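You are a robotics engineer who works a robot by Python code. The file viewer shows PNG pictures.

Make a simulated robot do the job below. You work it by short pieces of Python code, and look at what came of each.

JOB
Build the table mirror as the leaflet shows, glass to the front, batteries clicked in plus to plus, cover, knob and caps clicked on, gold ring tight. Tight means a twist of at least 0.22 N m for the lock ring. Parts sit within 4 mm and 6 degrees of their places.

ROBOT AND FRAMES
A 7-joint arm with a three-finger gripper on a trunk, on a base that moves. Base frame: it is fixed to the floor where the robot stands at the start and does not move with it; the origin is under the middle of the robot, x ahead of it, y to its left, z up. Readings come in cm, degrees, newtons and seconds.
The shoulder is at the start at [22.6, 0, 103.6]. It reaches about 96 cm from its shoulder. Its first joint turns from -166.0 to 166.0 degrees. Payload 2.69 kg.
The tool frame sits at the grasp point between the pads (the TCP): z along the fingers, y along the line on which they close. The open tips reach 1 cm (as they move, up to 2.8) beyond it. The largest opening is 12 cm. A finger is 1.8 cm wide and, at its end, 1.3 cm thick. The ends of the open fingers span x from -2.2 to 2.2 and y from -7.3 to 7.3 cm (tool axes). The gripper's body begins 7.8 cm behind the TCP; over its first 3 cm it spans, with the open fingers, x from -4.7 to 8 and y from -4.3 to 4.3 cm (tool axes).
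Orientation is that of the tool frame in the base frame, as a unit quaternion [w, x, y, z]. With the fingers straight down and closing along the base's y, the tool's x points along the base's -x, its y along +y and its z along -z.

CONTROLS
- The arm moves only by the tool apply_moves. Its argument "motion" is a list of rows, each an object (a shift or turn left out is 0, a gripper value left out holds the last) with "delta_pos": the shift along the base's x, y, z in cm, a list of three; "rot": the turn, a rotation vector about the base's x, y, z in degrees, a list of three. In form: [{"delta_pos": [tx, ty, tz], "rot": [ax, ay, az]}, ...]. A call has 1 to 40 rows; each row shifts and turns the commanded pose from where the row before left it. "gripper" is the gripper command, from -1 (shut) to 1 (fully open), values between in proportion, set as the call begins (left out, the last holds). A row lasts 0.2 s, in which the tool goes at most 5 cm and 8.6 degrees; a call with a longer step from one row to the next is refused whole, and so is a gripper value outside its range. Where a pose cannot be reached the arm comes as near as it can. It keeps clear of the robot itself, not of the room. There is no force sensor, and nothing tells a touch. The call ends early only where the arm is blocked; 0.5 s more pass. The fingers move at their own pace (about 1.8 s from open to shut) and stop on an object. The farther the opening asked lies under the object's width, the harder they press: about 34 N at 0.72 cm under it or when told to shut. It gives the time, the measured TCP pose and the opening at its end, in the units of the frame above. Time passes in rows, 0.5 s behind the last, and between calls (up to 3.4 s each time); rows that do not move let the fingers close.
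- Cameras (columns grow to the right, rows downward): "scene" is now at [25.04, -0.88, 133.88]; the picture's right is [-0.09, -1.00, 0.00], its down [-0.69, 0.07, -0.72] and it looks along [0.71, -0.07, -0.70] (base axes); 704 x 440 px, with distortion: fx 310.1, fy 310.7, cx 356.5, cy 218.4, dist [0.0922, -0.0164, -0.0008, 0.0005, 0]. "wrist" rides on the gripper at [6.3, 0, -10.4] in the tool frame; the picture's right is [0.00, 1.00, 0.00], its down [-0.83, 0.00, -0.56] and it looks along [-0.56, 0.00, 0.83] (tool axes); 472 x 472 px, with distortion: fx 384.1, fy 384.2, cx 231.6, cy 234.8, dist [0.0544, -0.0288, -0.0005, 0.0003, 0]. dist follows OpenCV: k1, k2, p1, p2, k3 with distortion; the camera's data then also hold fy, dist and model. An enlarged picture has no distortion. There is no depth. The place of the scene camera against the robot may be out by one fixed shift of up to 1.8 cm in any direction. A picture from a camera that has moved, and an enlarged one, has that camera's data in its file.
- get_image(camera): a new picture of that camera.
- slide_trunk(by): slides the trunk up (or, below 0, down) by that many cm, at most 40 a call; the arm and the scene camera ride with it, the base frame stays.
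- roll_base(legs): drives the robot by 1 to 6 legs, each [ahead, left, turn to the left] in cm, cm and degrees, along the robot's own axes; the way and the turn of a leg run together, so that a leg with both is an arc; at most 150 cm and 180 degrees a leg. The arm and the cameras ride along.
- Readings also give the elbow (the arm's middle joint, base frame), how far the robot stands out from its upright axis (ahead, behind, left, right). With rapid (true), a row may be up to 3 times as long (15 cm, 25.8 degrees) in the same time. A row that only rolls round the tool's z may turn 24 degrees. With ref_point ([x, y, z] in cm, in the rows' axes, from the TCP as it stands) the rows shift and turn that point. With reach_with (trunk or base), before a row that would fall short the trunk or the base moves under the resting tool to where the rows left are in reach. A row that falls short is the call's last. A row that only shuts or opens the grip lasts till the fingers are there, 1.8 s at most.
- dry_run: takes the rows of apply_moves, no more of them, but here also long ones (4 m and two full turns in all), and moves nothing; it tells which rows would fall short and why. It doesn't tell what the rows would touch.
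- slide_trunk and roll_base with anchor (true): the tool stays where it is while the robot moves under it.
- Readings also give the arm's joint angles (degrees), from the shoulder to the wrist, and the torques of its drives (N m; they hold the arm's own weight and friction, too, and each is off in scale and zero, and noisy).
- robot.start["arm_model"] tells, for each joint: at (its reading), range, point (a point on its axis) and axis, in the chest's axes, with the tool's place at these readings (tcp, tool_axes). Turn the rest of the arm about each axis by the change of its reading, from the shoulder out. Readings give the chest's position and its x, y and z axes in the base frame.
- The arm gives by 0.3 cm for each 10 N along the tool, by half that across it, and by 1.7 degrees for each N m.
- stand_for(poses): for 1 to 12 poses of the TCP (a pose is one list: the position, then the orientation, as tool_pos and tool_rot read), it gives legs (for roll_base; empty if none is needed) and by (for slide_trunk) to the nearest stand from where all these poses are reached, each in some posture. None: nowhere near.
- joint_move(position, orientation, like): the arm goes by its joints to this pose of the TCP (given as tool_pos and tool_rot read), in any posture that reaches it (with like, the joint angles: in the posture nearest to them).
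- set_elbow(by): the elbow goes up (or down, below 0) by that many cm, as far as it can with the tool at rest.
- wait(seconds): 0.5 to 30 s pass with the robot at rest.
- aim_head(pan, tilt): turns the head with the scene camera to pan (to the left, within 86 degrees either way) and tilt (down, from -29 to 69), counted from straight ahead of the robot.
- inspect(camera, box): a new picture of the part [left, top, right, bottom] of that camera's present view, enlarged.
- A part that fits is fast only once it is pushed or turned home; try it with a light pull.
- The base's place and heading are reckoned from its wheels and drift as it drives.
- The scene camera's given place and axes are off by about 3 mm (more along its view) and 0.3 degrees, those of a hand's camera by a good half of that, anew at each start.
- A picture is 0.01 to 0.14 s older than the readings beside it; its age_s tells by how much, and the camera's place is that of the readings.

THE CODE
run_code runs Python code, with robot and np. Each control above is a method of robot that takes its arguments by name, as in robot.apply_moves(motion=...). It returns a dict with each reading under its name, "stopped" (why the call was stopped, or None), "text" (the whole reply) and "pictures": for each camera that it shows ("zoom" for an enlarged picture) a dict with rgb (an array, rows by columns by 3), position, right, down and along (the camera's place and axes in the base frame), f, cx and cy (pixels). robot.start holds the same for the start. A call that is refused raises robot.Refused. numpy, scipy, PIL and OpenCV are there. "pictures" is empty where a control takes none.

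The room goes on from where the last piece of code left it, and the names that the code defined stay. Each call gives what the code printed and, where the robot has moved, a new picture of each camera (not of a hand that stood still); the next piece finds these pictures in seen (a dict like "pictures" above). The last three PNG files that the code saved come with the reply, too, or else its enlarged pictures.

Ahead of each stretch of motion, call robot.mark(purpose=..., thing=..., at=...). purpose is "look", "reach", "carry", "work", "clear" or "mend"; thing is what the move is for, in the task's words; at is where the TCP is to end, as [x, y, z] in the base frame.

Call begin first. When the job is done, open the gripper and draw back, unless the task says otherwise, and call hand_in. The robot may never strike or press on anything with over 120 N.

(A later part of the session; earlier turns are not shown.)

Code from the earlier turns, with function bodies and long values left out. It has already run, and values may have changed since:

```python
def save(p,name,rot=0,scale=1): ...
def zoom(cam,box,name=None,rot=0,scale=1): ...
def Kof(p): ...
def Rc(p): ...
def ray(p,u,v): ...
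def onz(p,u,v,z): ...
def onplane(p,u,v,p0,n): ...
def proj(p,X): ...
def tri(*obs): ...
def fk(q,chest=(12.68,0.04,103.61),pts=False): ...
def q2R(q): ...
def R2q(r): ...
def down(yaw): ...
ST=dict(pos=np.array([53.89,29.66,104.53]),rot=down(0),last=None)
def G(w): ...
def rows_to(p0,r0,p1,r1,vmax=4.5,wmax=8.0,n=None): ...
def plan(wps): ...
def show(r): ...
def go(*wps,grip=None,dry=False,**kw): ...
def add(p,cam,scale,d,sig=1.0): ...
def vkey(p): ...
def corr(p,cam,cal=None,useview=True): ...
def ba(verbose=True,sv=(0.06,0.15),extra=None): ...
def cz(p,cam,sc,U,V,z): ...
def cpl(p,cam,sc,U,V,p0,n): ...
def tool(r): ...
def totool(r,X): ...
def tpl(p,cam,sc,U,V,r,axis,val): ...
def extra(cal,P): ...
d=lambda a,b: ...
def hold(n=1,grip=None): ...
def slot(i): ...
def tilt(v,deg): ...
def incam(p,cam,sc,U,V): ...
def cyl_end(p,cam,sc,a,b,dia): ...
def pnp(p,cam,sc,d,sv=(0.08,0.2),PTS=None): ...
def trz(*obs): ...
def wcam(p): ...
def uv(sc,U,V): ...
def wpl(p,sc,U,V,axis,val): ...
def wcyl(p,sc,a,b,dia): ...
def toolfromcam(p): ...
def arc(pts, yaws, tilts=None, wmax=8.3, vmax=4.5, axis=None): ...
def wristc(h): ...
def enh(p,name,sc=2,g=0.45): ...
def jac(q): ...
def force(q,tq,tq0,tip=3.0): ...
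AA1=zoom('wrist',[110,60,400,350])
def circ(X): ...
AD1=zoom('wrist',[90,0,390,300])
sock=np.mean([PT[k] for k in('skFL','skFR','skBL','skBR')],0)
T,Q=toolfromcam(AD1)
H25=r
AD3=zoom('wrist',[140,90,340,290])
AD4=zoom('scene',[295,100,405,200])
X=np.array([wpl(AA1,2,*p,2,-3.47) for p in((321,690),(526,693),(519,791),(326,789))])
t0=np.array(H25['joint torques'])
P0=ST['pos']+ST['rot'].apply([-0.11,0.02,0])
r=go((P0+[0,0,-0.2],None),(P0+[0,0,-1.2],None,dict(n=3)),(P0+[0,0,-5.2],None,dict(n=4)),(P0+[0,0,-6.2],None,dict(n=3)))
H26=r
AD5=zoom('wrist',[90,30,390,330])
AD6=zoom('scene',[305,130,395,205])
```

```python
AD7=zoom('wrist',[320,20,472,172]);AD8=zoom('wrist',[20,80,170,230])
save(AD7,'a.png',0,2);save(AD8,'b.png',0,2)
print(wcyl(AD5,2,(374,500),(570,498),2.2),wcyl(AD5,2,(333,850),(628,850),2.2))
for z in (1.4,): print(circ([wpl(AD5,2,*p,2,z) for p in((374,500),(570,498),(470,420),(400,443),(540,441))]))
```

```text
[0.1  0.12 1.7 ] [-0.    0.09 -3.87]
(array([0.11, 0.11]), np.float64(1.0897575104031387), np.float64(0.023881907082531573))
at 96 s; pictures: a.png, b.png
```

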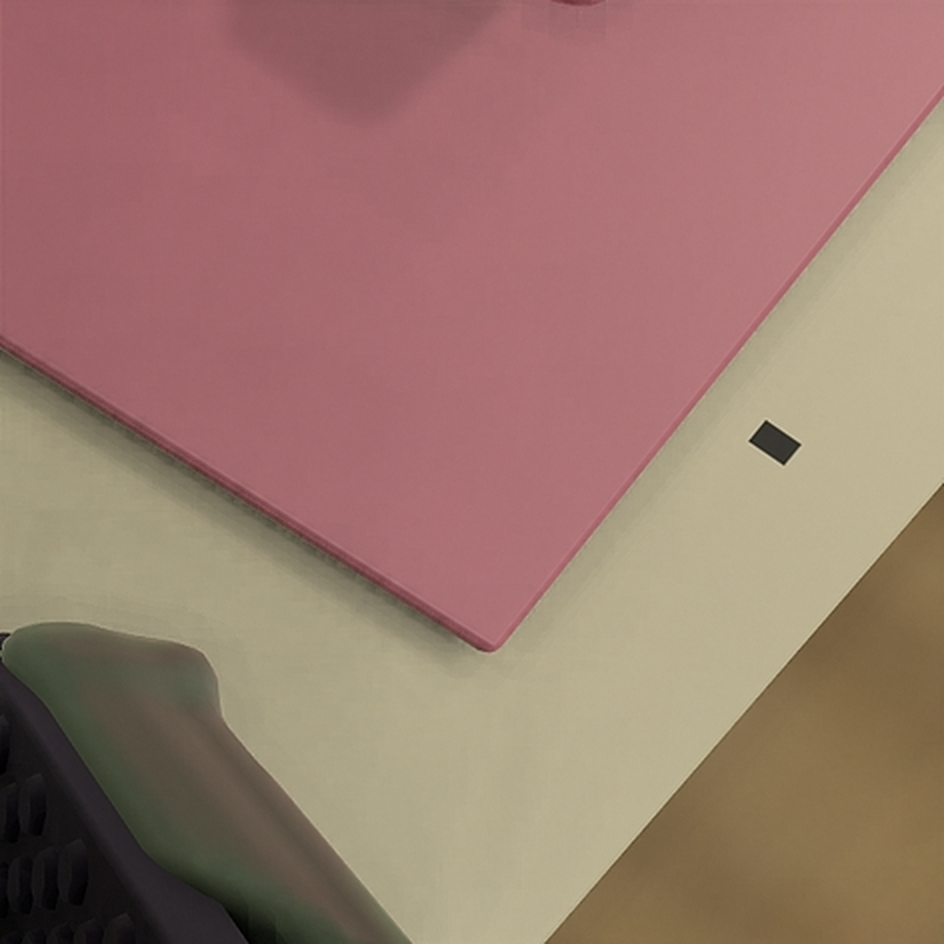

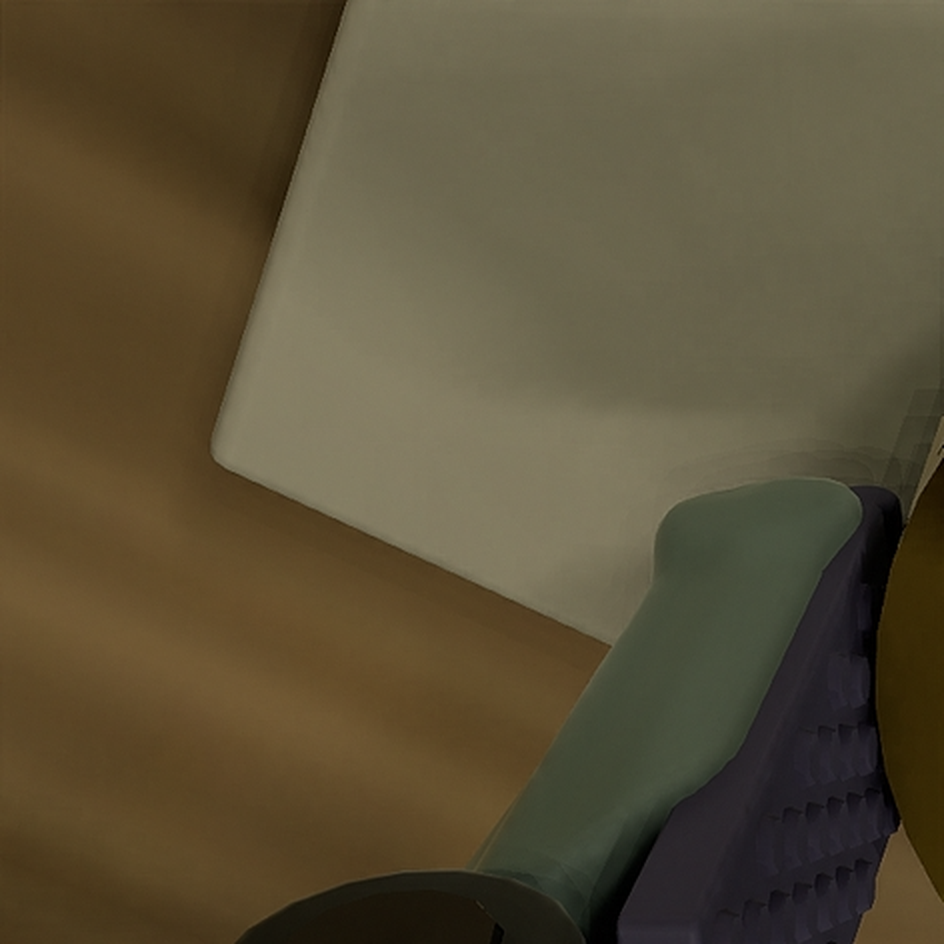

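```python
PR=ST['pos']+ST['rot'].apply([0.05,0.08,0])
robot.mark(purpose='carry',thing='gold ring',at=(PR+[0,0,-0.7]).tolist())
r=go((PR+[0,0,-0.1],None),(PR+[0,0,-0.8],None,dict(n=4)))
t0=np.array(H26['joint torques'])
print(force(r['joint angles'],r['joint torques'],t0,2))
AE1=zoom('wrist',[90,30,390,330]);enh(AE1,'a.png',2,0.7)
AE2=zoom('scene',[305,130,395,205]);enh(AE2,'b.png',2,0.8)
```

```text
t 97.1 pos [75.33, -3.33, 89.84] err [0.26 0.03 0.44] roterr [-0.09 -0.14 -0.18] grip 5.31 stopped None
  q [52.2, 100.0, -84.9, 95.6, -79.8, 94.0, -160.8] tq [-0.45, 12.02, 4.28, 0.91, 0.57, 0.24, 0.02] elbow [47.02, -25.69, 110.39] chest [12.59, -0.01, 103.6]
[ 2.79 -0.45 10.57]
at 97 s; pictures: scene, wrist, a.png, b.png
```

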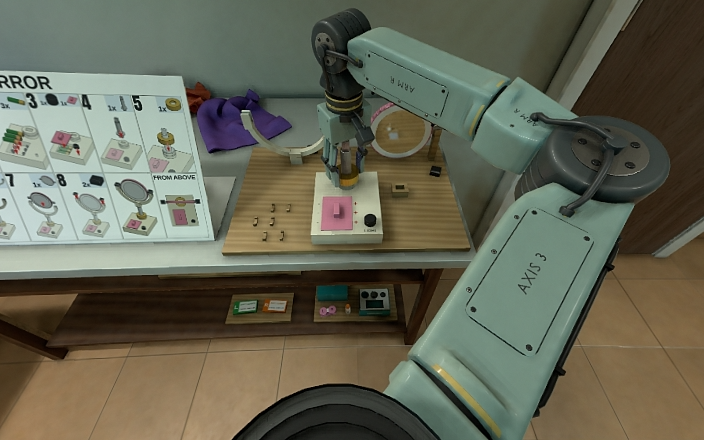

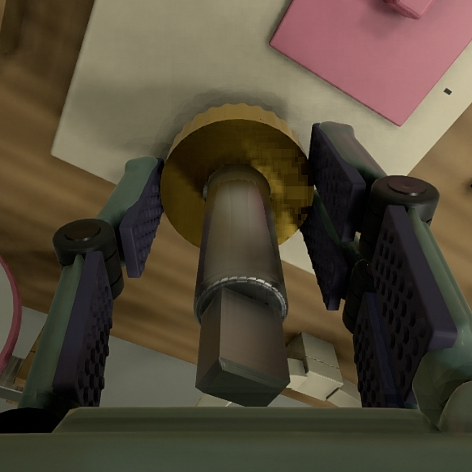

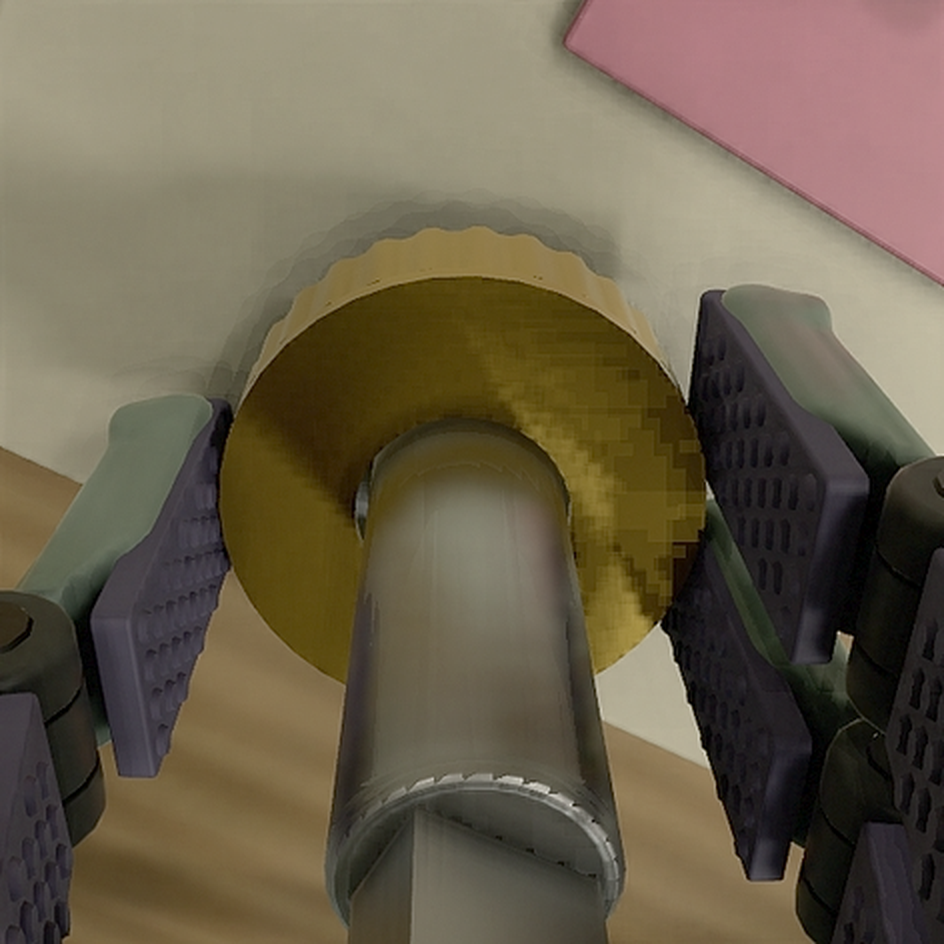

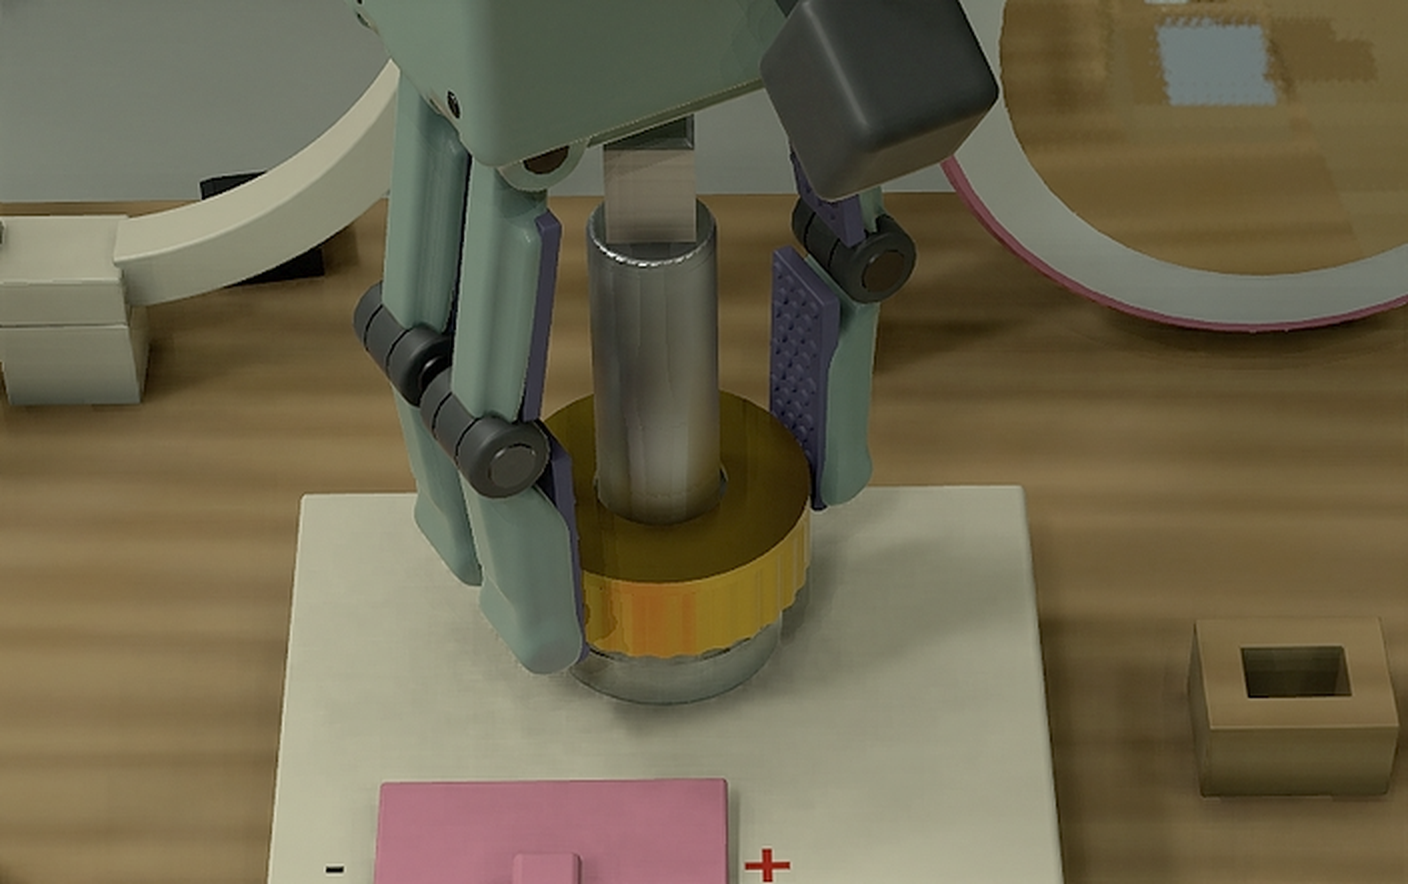

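```python
YW=[25.0]
def screw(deg,dz=0,step=22,dxy=(0,0)):
    n=int(np.ceil(abs(deg)/step));rows=[]
    if dz or any(dxy):
        a=min(abs(deg),8)*np.sign(deg)
        rows.append(dict(delta_pos=[float(dxy[0]),float(dxy[1]),float(dz)],rot=[0,0,float(-a)]));rest=deg-a
    else: rest=deg
    n=int(np.ceil(abs(rest)/step))
    rows+=[dict(rot=[0,0,float(-rest/n)]) for _ in range(n)]
    res=robot.apply_moves(motion=rows)
    YW[0]-=deg;ST['rot']=down(YW[0]);ST['pos']=ST['pos']+[dxy[0],dxy[1],dz];show(res)
    print('yaw',YW[0],'force',force(res['joint angles'],res['joint torques'],t0,2))
    if res['stopped']:print(res['text'])
    return res
robot.mark(purpose='work',thing='gold ring',at=ST['pos'].tolist())
r=screw(96,dz=0.0,dxy=(0.04,0))
AE3=zoom('wrist',[90,30,390,330]);enh(AE3,'a.png',2,0.7)
AE4=zoom('scene',[305,130,395,205]);enh(AE4,'b.png',2,0.8)
```

```text
t 98.7 pos [75.07, -3.42, 89.82] err [-0.04 -0.06  0.42] roterr [ 0.03 -0.16  0.06] grip 5.31 stopped None
  q [52.7, 105.9, -90.5, 95.8, -74.4, 87.9, -66.3] tq [-0.63, 13.73, 5.51, -1.02, 0.01, -0.26, 0.12] elbow [46.46, -25.6, 113.67] chest [12.52, -0.06, 103.76]
yaw -71.0 force [-0.24 -0.17  7.28]
at 99 s; pictures: scene, wrist, a.png, b.png
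```

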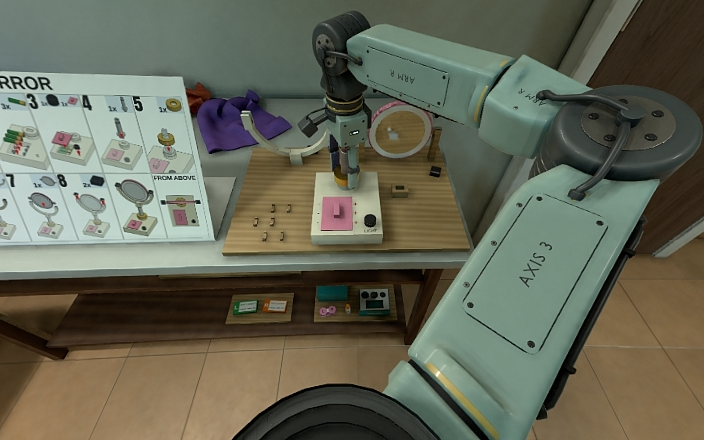

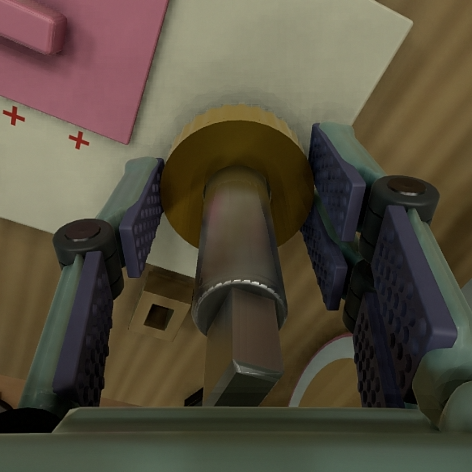

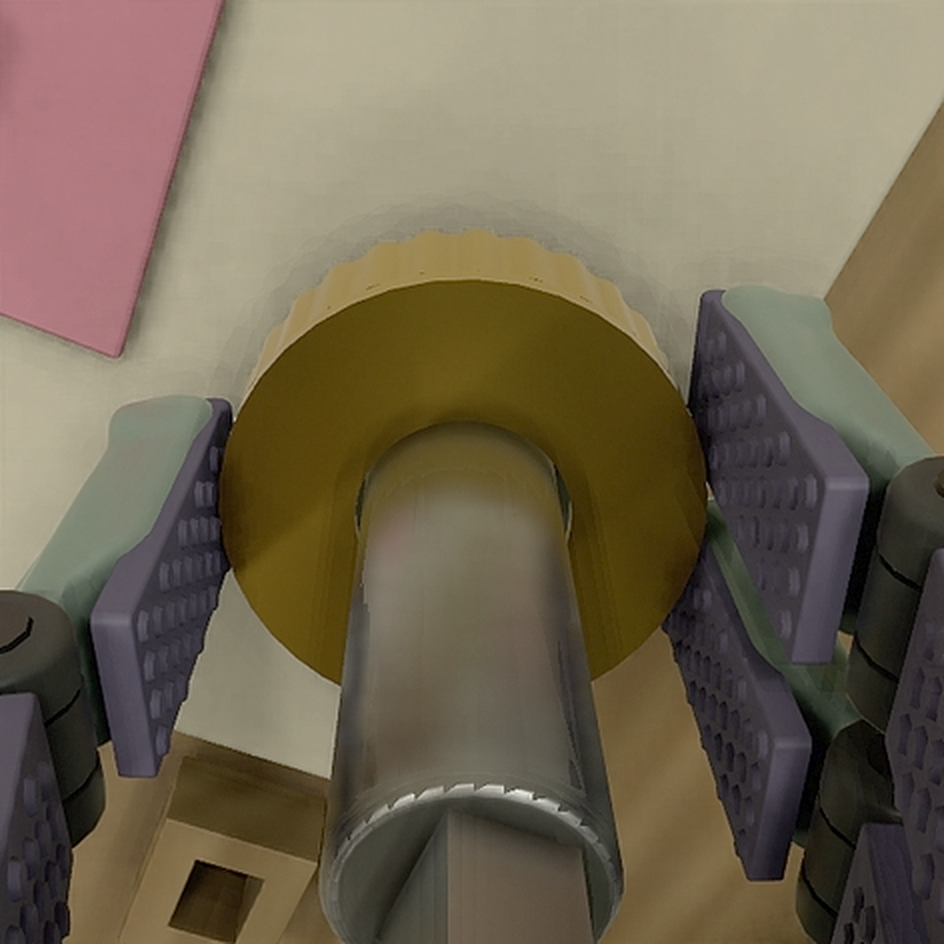

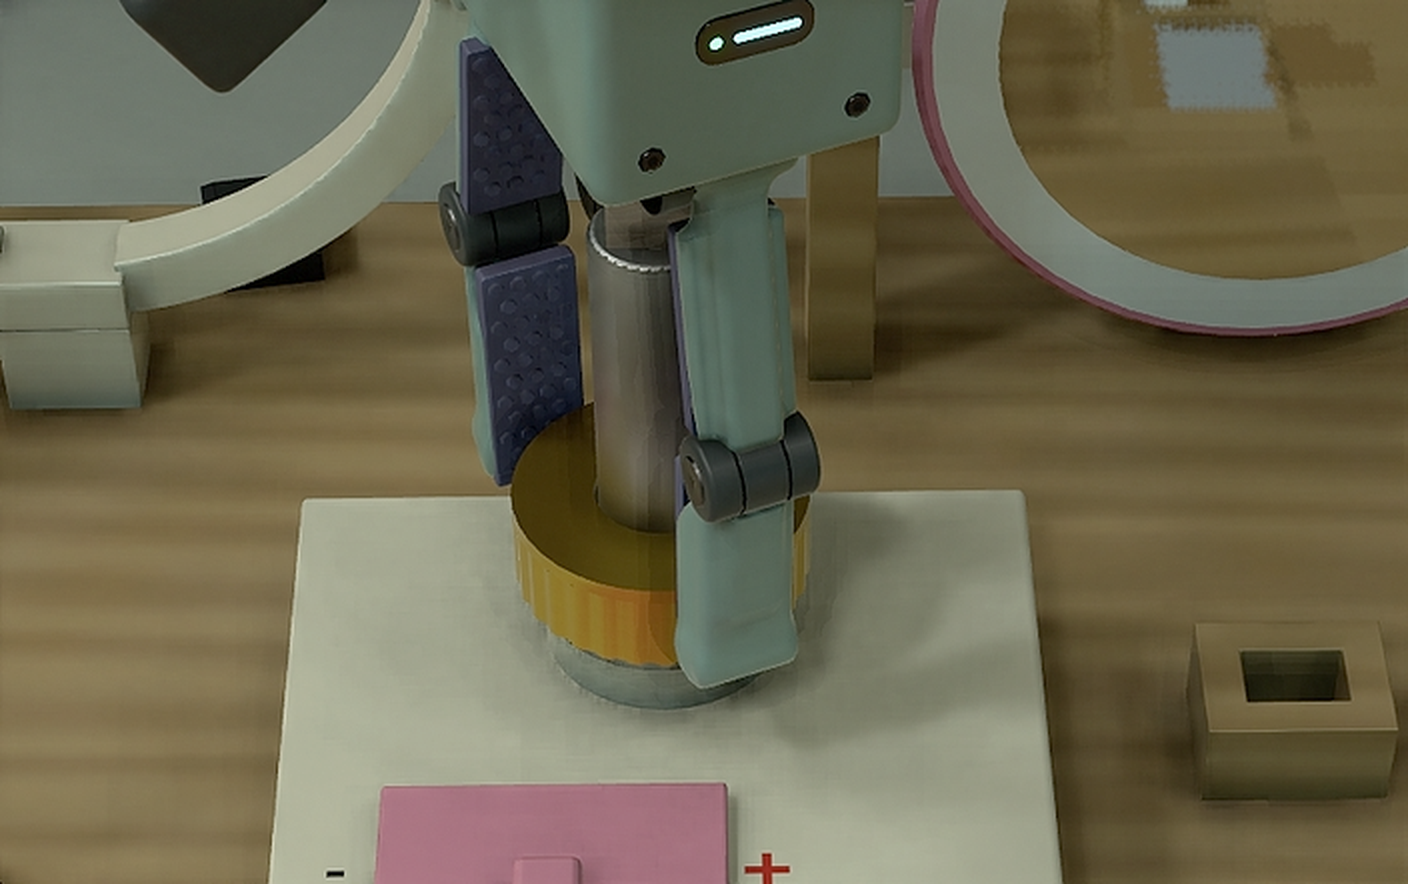

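```python
r=screw(118,dz=-0.08)
AE5=zoom('wrist',[90,30,390,330]);enh(AE5,'a.png',2,0.7)
AE6=zoom('scene',[305,130,395,205]);enh(AE6,'b.png',2,0.8)
```

```text
t 100.2 pos [75.13, -3.35, 89.58] err [0.02 0.01 0.26] roterr [0.   0.   0.17] grip 5.31 stopped None
  q [52.2, 110.7, -94.9, 95.5, -69.7, 83.5, 50.1] tq [-0.26, 13.49, 5.32, -2.18, -0.38, -0.58, 0.05] elbow [46.27, -24.5, 115.88] chest [12.53, -0.05, 103.66]
yaw -189.0 force [-2.26  0.28  8.03]
at 100 s; pictures: scene, wrist, a.png, b.png
```

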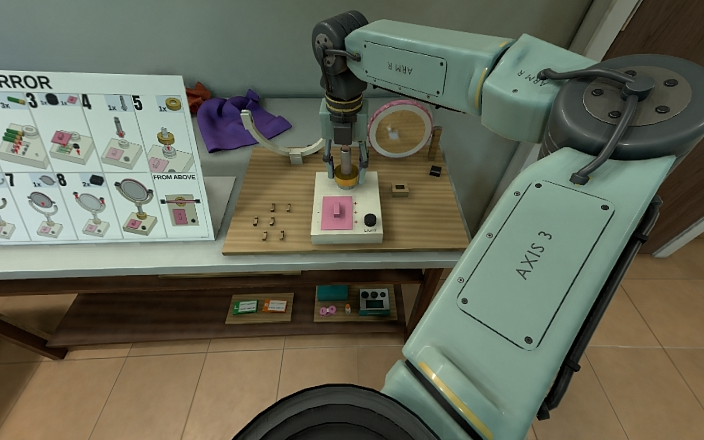

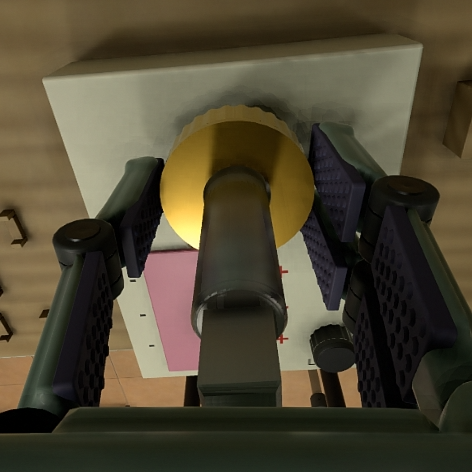

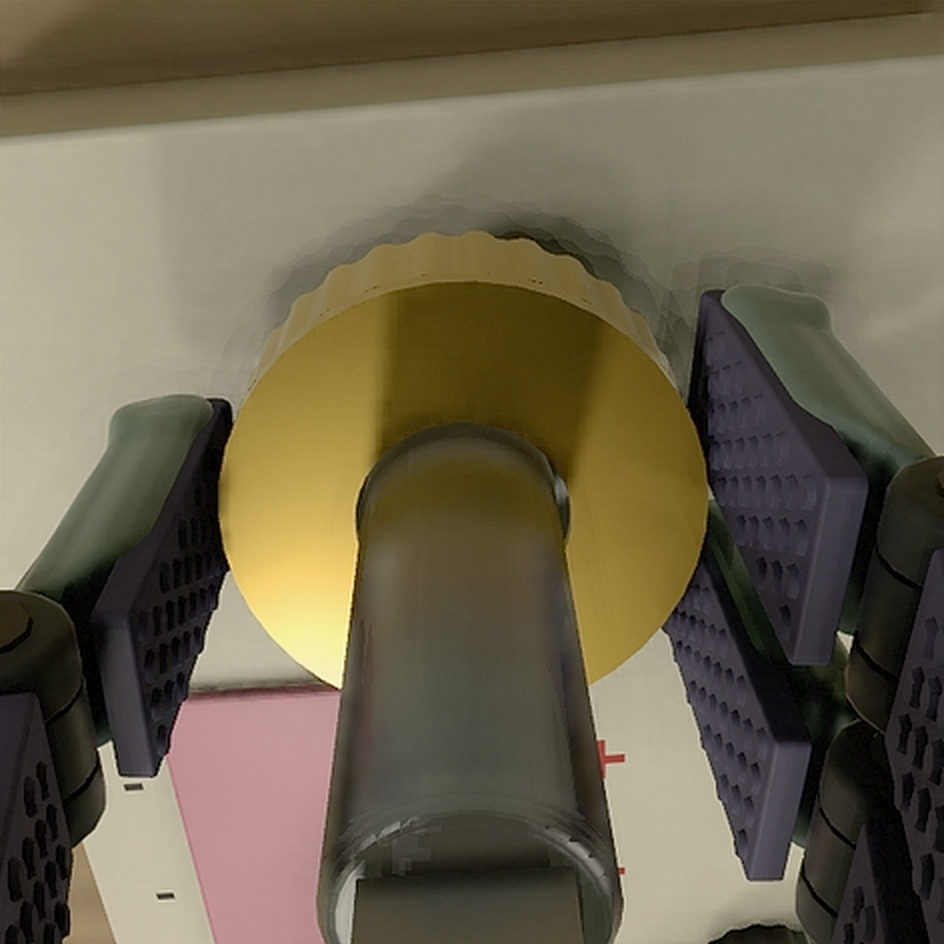

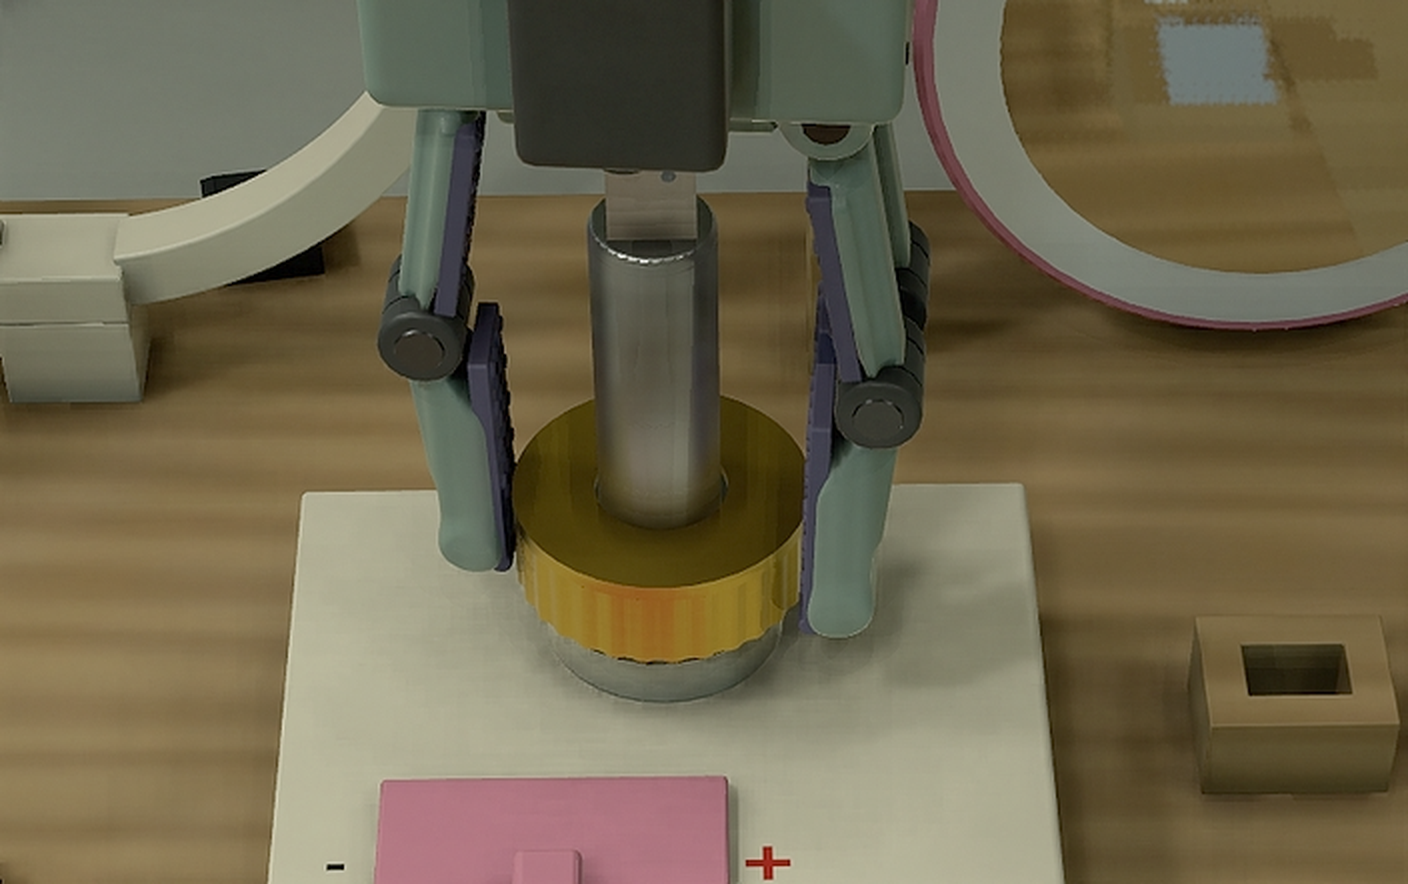

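```python
r=screw(56,dz=-0.04,dxy=(-0.02,0))
if r['joint torques'][6]<0.2:
    r=screw(56,dz=-0.04)
AE7=zoom('wrist',[90,30,390,330]);enh(AE7,'a.png',2,0.7)
AE8=zoom('scene',[305,130,395,205]);enh(AE8,'b.png',2,0.8)
```

```text
t 101.6 pos [75.19, -3.42, 89.54] err [ 0.1  -0.06  0.26] roterr [-0.06 -0.1  -0.09] grip 5.31 stopped None
  q [52.4, 109.6, -94.0, 95.7, -70.9, 84.2, 106.8] tq [-0.22, 13.78, 5.77, -1.27, 0.04, -0.43, 0.07] elbow [46.2, -24.5, 115.0] chest [12.58, 0.02, 103.62]
yaw -245.0 force [-0.69 -0.49  6.91]
t 102.7 pos [75.2, -3.45, 89.49] err [ 0.11 -0.09  0.25] roterr [-0.2  -0.11  0.18] grip 5.31 stopped None
  q [52.0, 111.5, -95.8, 95.6, -69.2, 82.6, 161.8] tq [-0.98, 13.47, 5.62, -1.18, 0.29, -0.37, 0.11] elbow [46.01, -24.31, 116.46] chest [12.48, 0.04, 103.59]
yaw -301.0 force [ 0.08 -1.14  7.24]
at 103 s; pictures: scene, wrist, a.png, b.png
```

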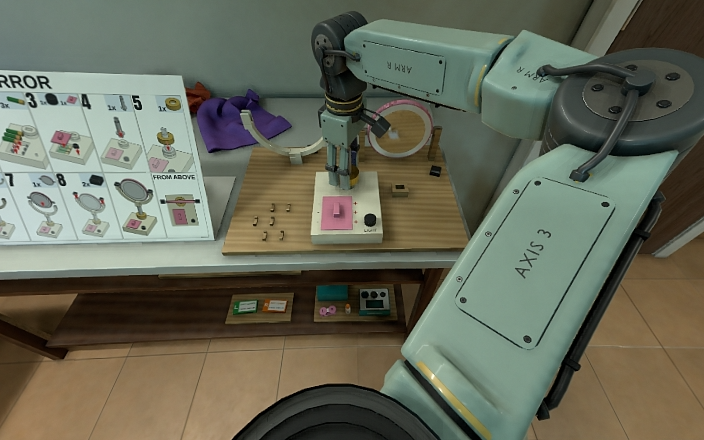

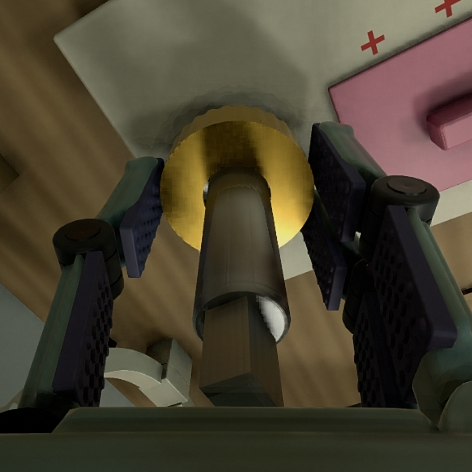

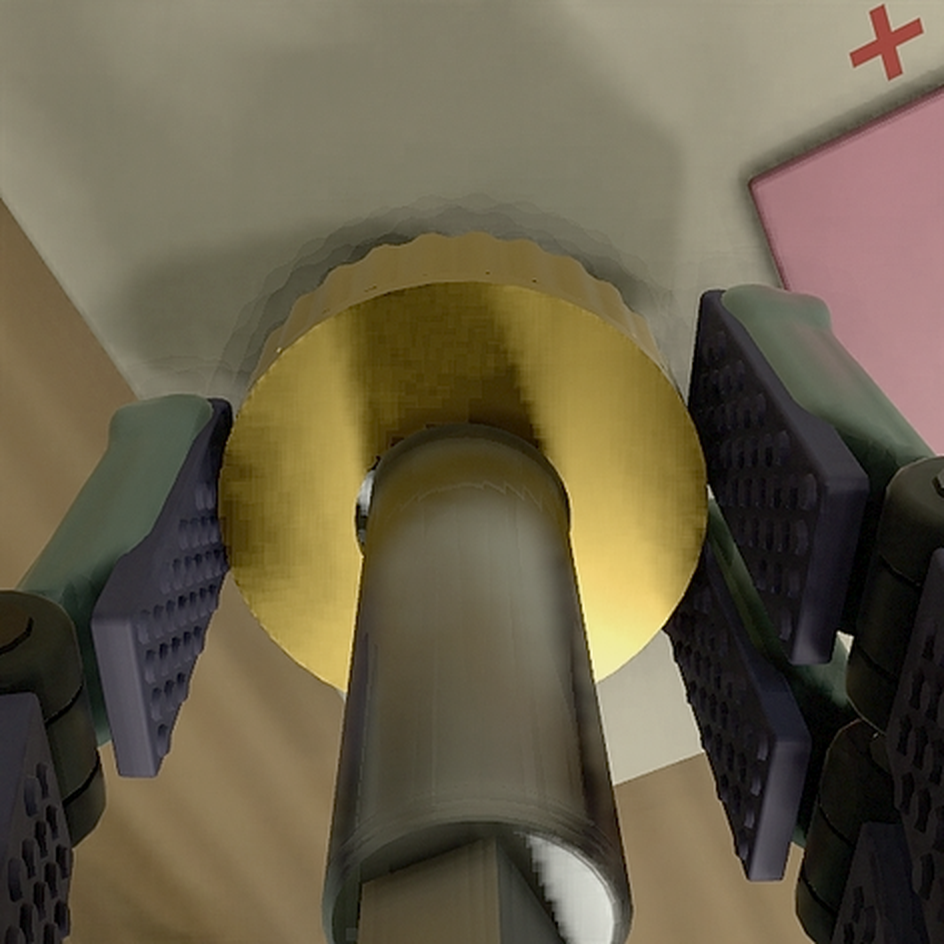

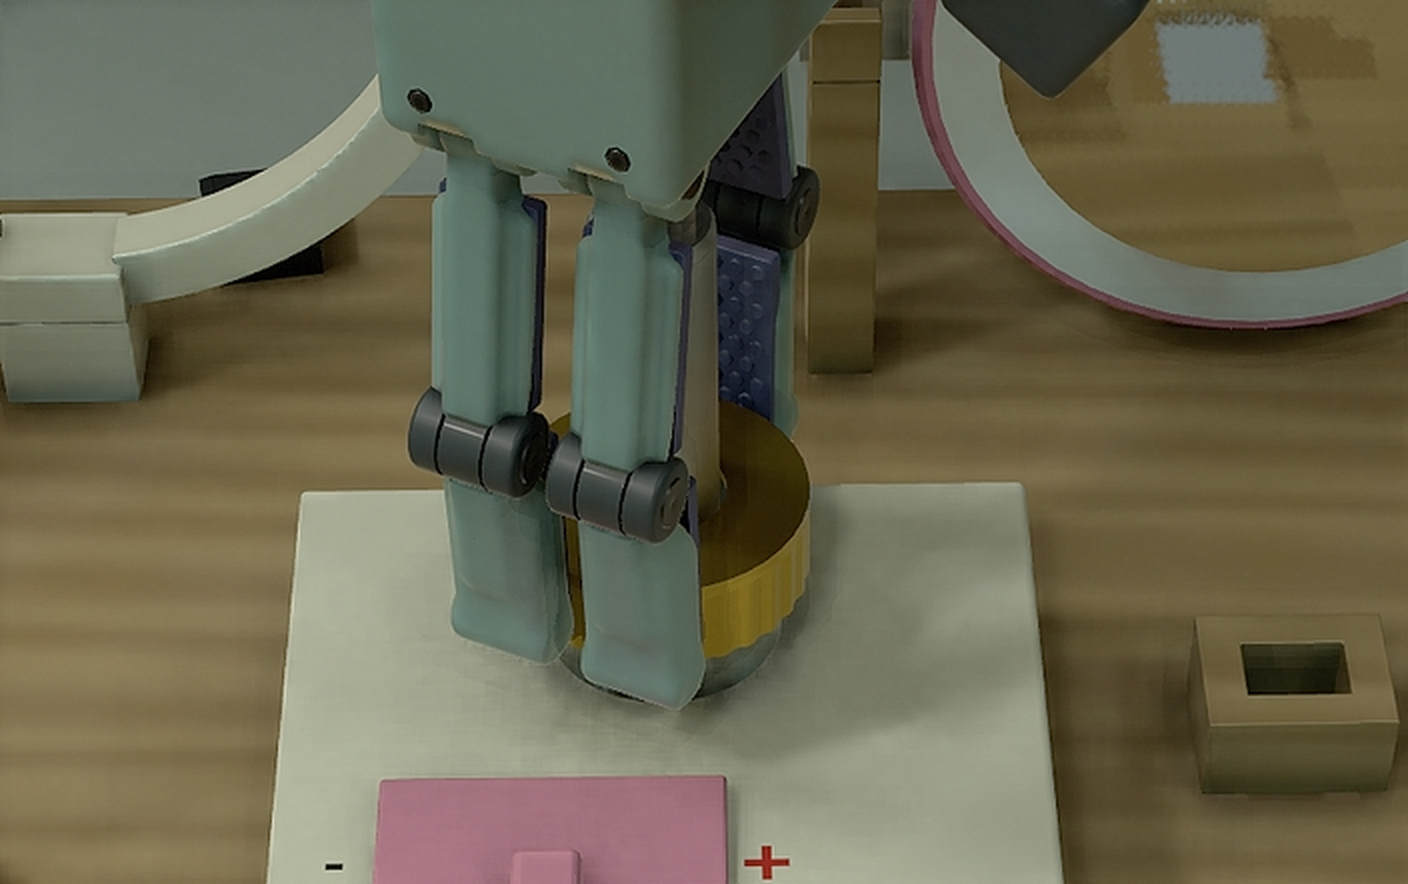

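```python
robot.mark(purpose='work',thing='gold ring, new grip',at=(ST['pos']+[0,0,0.35]).tolist())
r=go((ST['pos']+[0,0,0.25],None),(ST['pos']+[0,0,0.35],None),grip=6.6)
r=screw(-326,step=23.5)
AF1=zoom('wrist',[90,30,390,330]);enh(AF1,'a.png',2,0.7)
AF2=zoom('scene',[305,130,395,205]);enh(AF2,'b.png',2,0.8)
```

```text
t 103.4 pos [75.22, -3.37, 89.54] err [ 0.13 -0.01 -0.05] roterr [-0.2  -0.11  0.18] grip 6.57 stopped None
  q [52.2, 111.6, -95.8, 95.9, -69.1, 82.6, 162.0] tq [0.11, 15.65, 7.67, -2.39, 0.0, -0.17, 0.06] elbow [46.19, -24.62, 116.43] chest [12.52, 0.05, 103.57]
t 106.7 pos [75.27, -3.39, 89.55] err [ 0.18 -0.03 -0.04] roterr [-0.09 -0.14  0.41] grip 6.57 stopped None
  q [51.6, 94.4, -80.0, 95.7, -84.5, 99.4, -160.5] tq [0.29, 16.37, 8.88, -0.24, 0.12, -0.02, 0.1] elbow [47.82, -25.97, 106.65] chest [12.57, -0.02, 103.31]
yaw 25.0 force [ 0.88  0.22 -1.01]
at 107 s; pictures: scene, wrist, a.png, b.png
```

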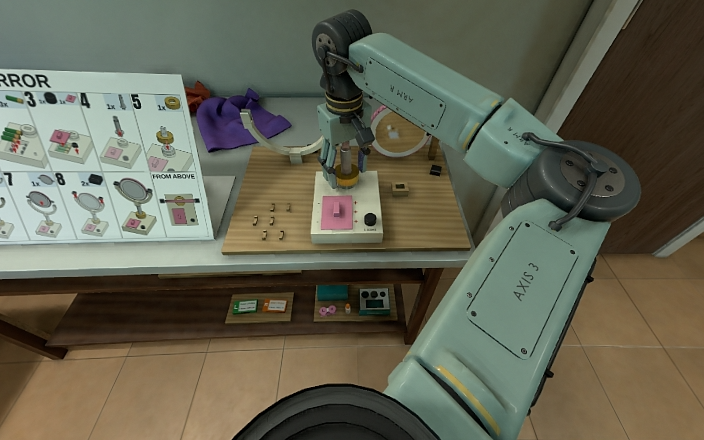

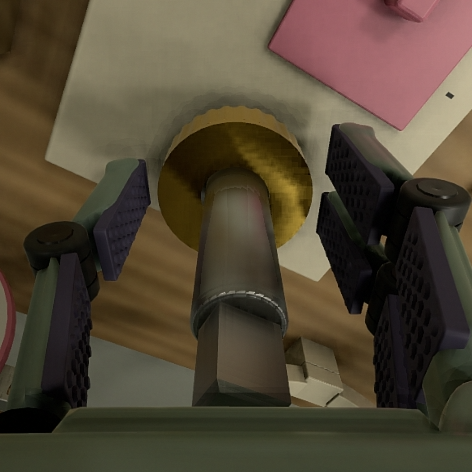

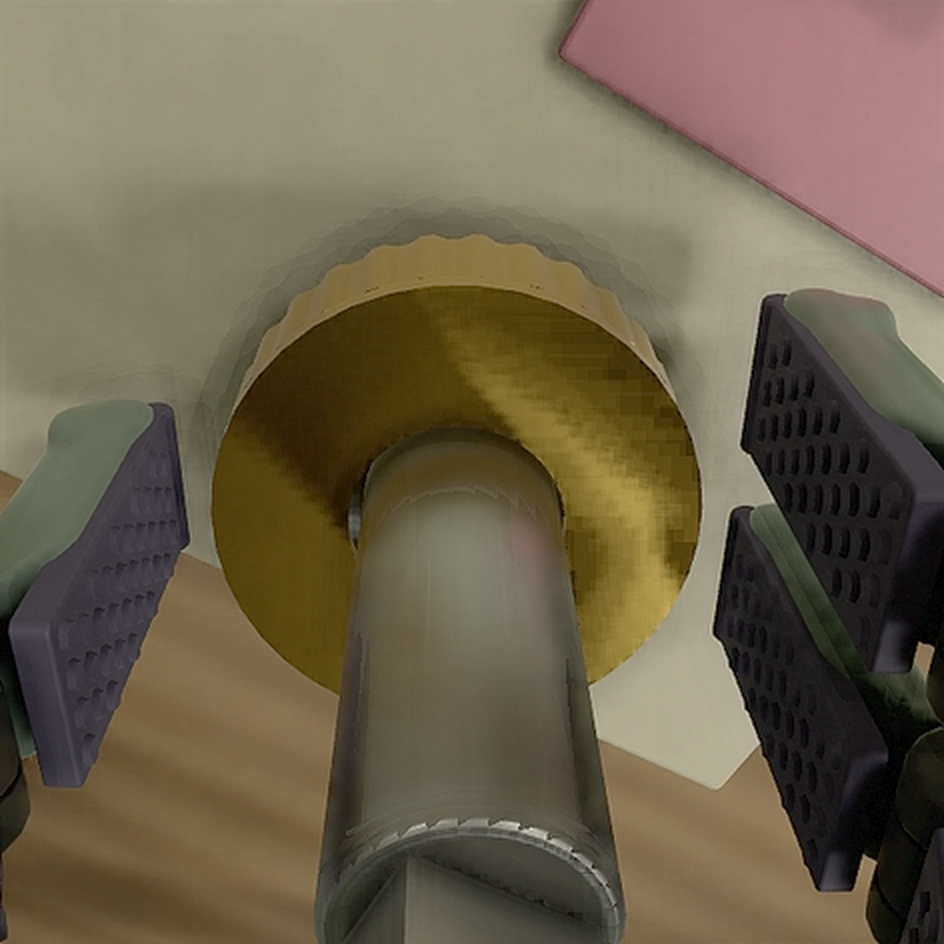

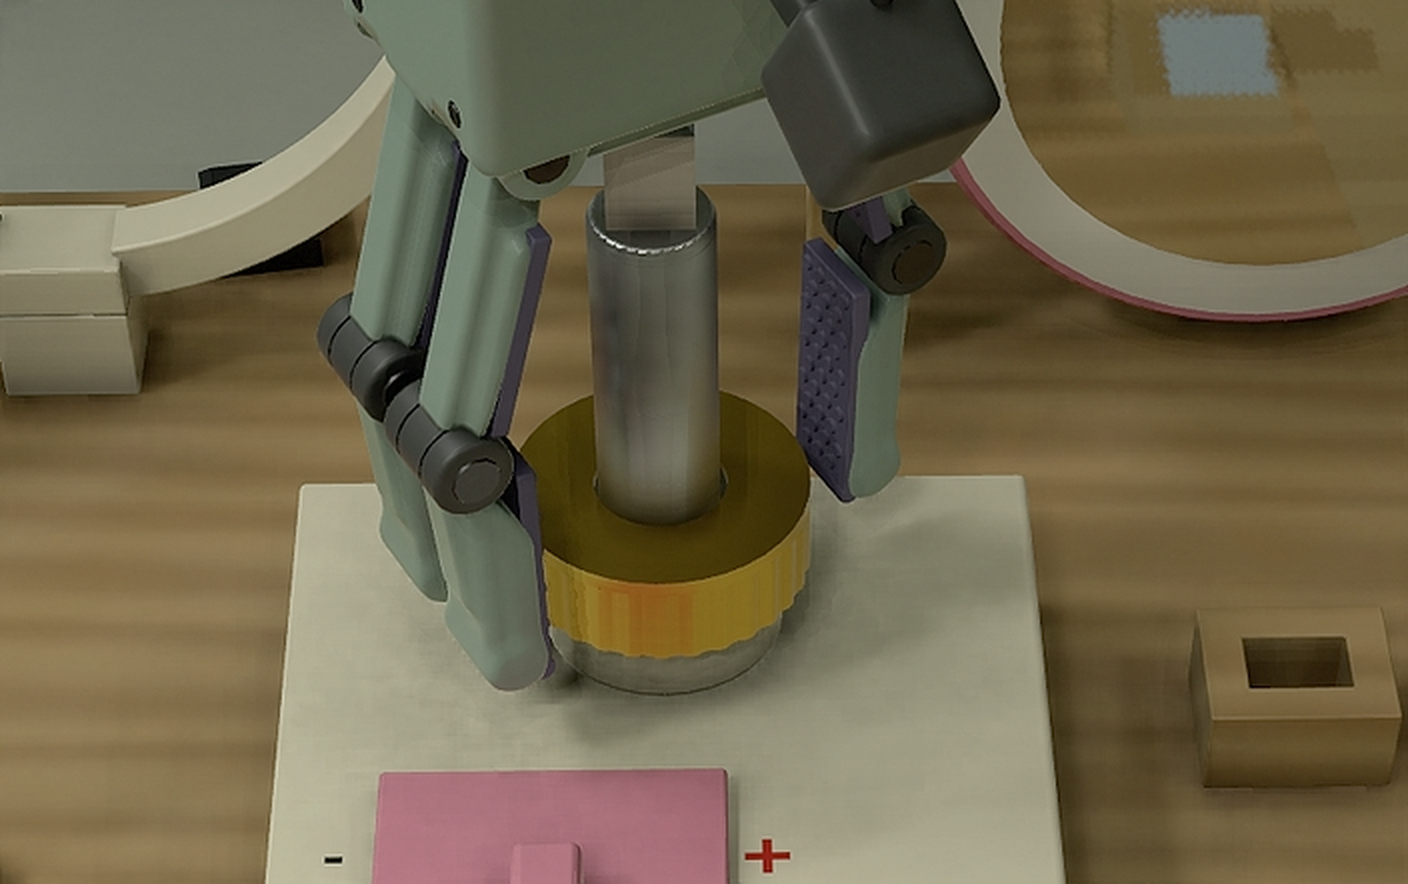

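```python
robot.mark(purpose='work',thing='gold ring',at=ST['pos'].tolist())
r=go((ST['pos']+ST['rot'].apply([0,-0.05,0]),None),(None,None),grip=4.8)
first=True
while YW[0]>-290:
    r=screw(54,dz=-0.2 if first else -0.045,step=23);first=False
    if r['joint torques'][6]>0.19 or r['stopped']: break
AF3=zoom('wrist',[90,30,390,330]);enh(AF3,'a.png',2,0.7)
AF4=zoom('scene',[305,130,395,205]);enh(AF4,'b.png',2,0.8)
```

```text
t 107.6 pos [75.18, -3.41, 89.6] err [ 0.07 -0.01  0.01] roterr [ 0.02 -0.11 -0.04] grip 5.33 stopped None
  q [51.6, 94.5, -80.1, 95.7, -84.5, 99.4, -160.1] tq [-0.12, 16.04, 8.23, 0.12, 0.05, -0.2, 0.02] elbow [47.82, -25.97, 106.65] chest [12.57, -0.02, 103.3]
t 108.7 pos [75.17, -3.41, 89.55] err [ 0.06 -0.01  0.16] roterr [0.03 0.11 0.04] grip 5.33 stopped None
  q [51.7, 95.6, -81.2, 95.5, -83.4, 98.3, -106.5] tq [-0.14, 16.47, 8.55, -0.89, -0.33, -0.79, 0.09] elbow [47.5, -26.08, 107.6] chest [12.55, -0.02, 103.28]
yaw -29.0 force [-2.52 -0.56  0.41]
t 109.9 pos [75.18, -3.37, 89.46] err [0.07 0.03 0.12] roterr [0.32 0.02 0.06] grip 5.33 stopped None
  q [52.1, 97.7, -83.1, 95.6, -81.4, 96.0, -52.6] tq [0.69, 16.03, 7.96, -0.91, -0.49, -0.69, 0.15] elbow [46.86, -25.77, 108.68] chest [12.54, -0.02, 103.29]
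yaw -83.0 force [-2.65  0.27  1.84]
t 110.8 pos [75.17, -3.36, 89.41] err [0.06 0.04 0.11] roterr [ 0.23 -0.28  0.43] grip 5.33 stopped None
  q [52.5, 99.4, -84.8, 96.0, -80.2, 93.8, 0.9] tq [0.78, 15.46, 6.62, -0.59, -0.24, 0.23, 0.11] elbow [47.05, -25.82, 109.89] chest [12.67, -0.02, 103.47]
yaw -137.0 force [0.57 1.83 3.32]
t 111.9 pos [75.21, -3.42, 89.23] err [ 0.1  -0.02 -0.02] roterr [-0.01 -0.11  0.22] grip 5.33 stopped None
  q [52.6, 102.6, -87.8, 95.9, -77.3, 90.8, 54.5] tq [1.27, 15.99, 6.86, -1.78, -0.39, 0.35, 0.1] elbow [46.52, -25.69, 111.43] chest [12.68, -0.01, 103.46]
yaw -191.0 force [0.46 2.69 1.92]
t 112.8 pos [75.23, -3.42, 89.19] err [ 0.12 -0.02 -0.02] roterr [0.   0.   0.22] grip 5.33 stopped None
  q [52.5, 105.1, -90.6, 95.9, -75.1, 87.9, 107.8] tq [1.17, 15.43, 7.18, -1.24, -0.34, 0.11, 0.1] elbow [46.58, -25.42, 112.98] chest [12.53, -0.0, 103.78]
yaw -245.0 force [-0.03  1.92  2.51]
t 114.0 pos [75.22, -3.37, 89.3] err [0.11 0.03 0.14] roterr [ 0.16 -0.04 -0.07] grip 5.33 stopped None
  q [52.4, 109.4, -94.2, 95.8, -71.0, 84.0, 160.8] tq [-0.04, 14.47, 6.83, -1.93, -0.03, -0.15, 0.09] elbow [46.17, -24.94, 115.57] chest [12.58, -0.11, 103.55]
yaw -299.0 force [-0.08  0.33  3.97]
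at 114 s; pictures: scene, wrist, a.png, b.png
```

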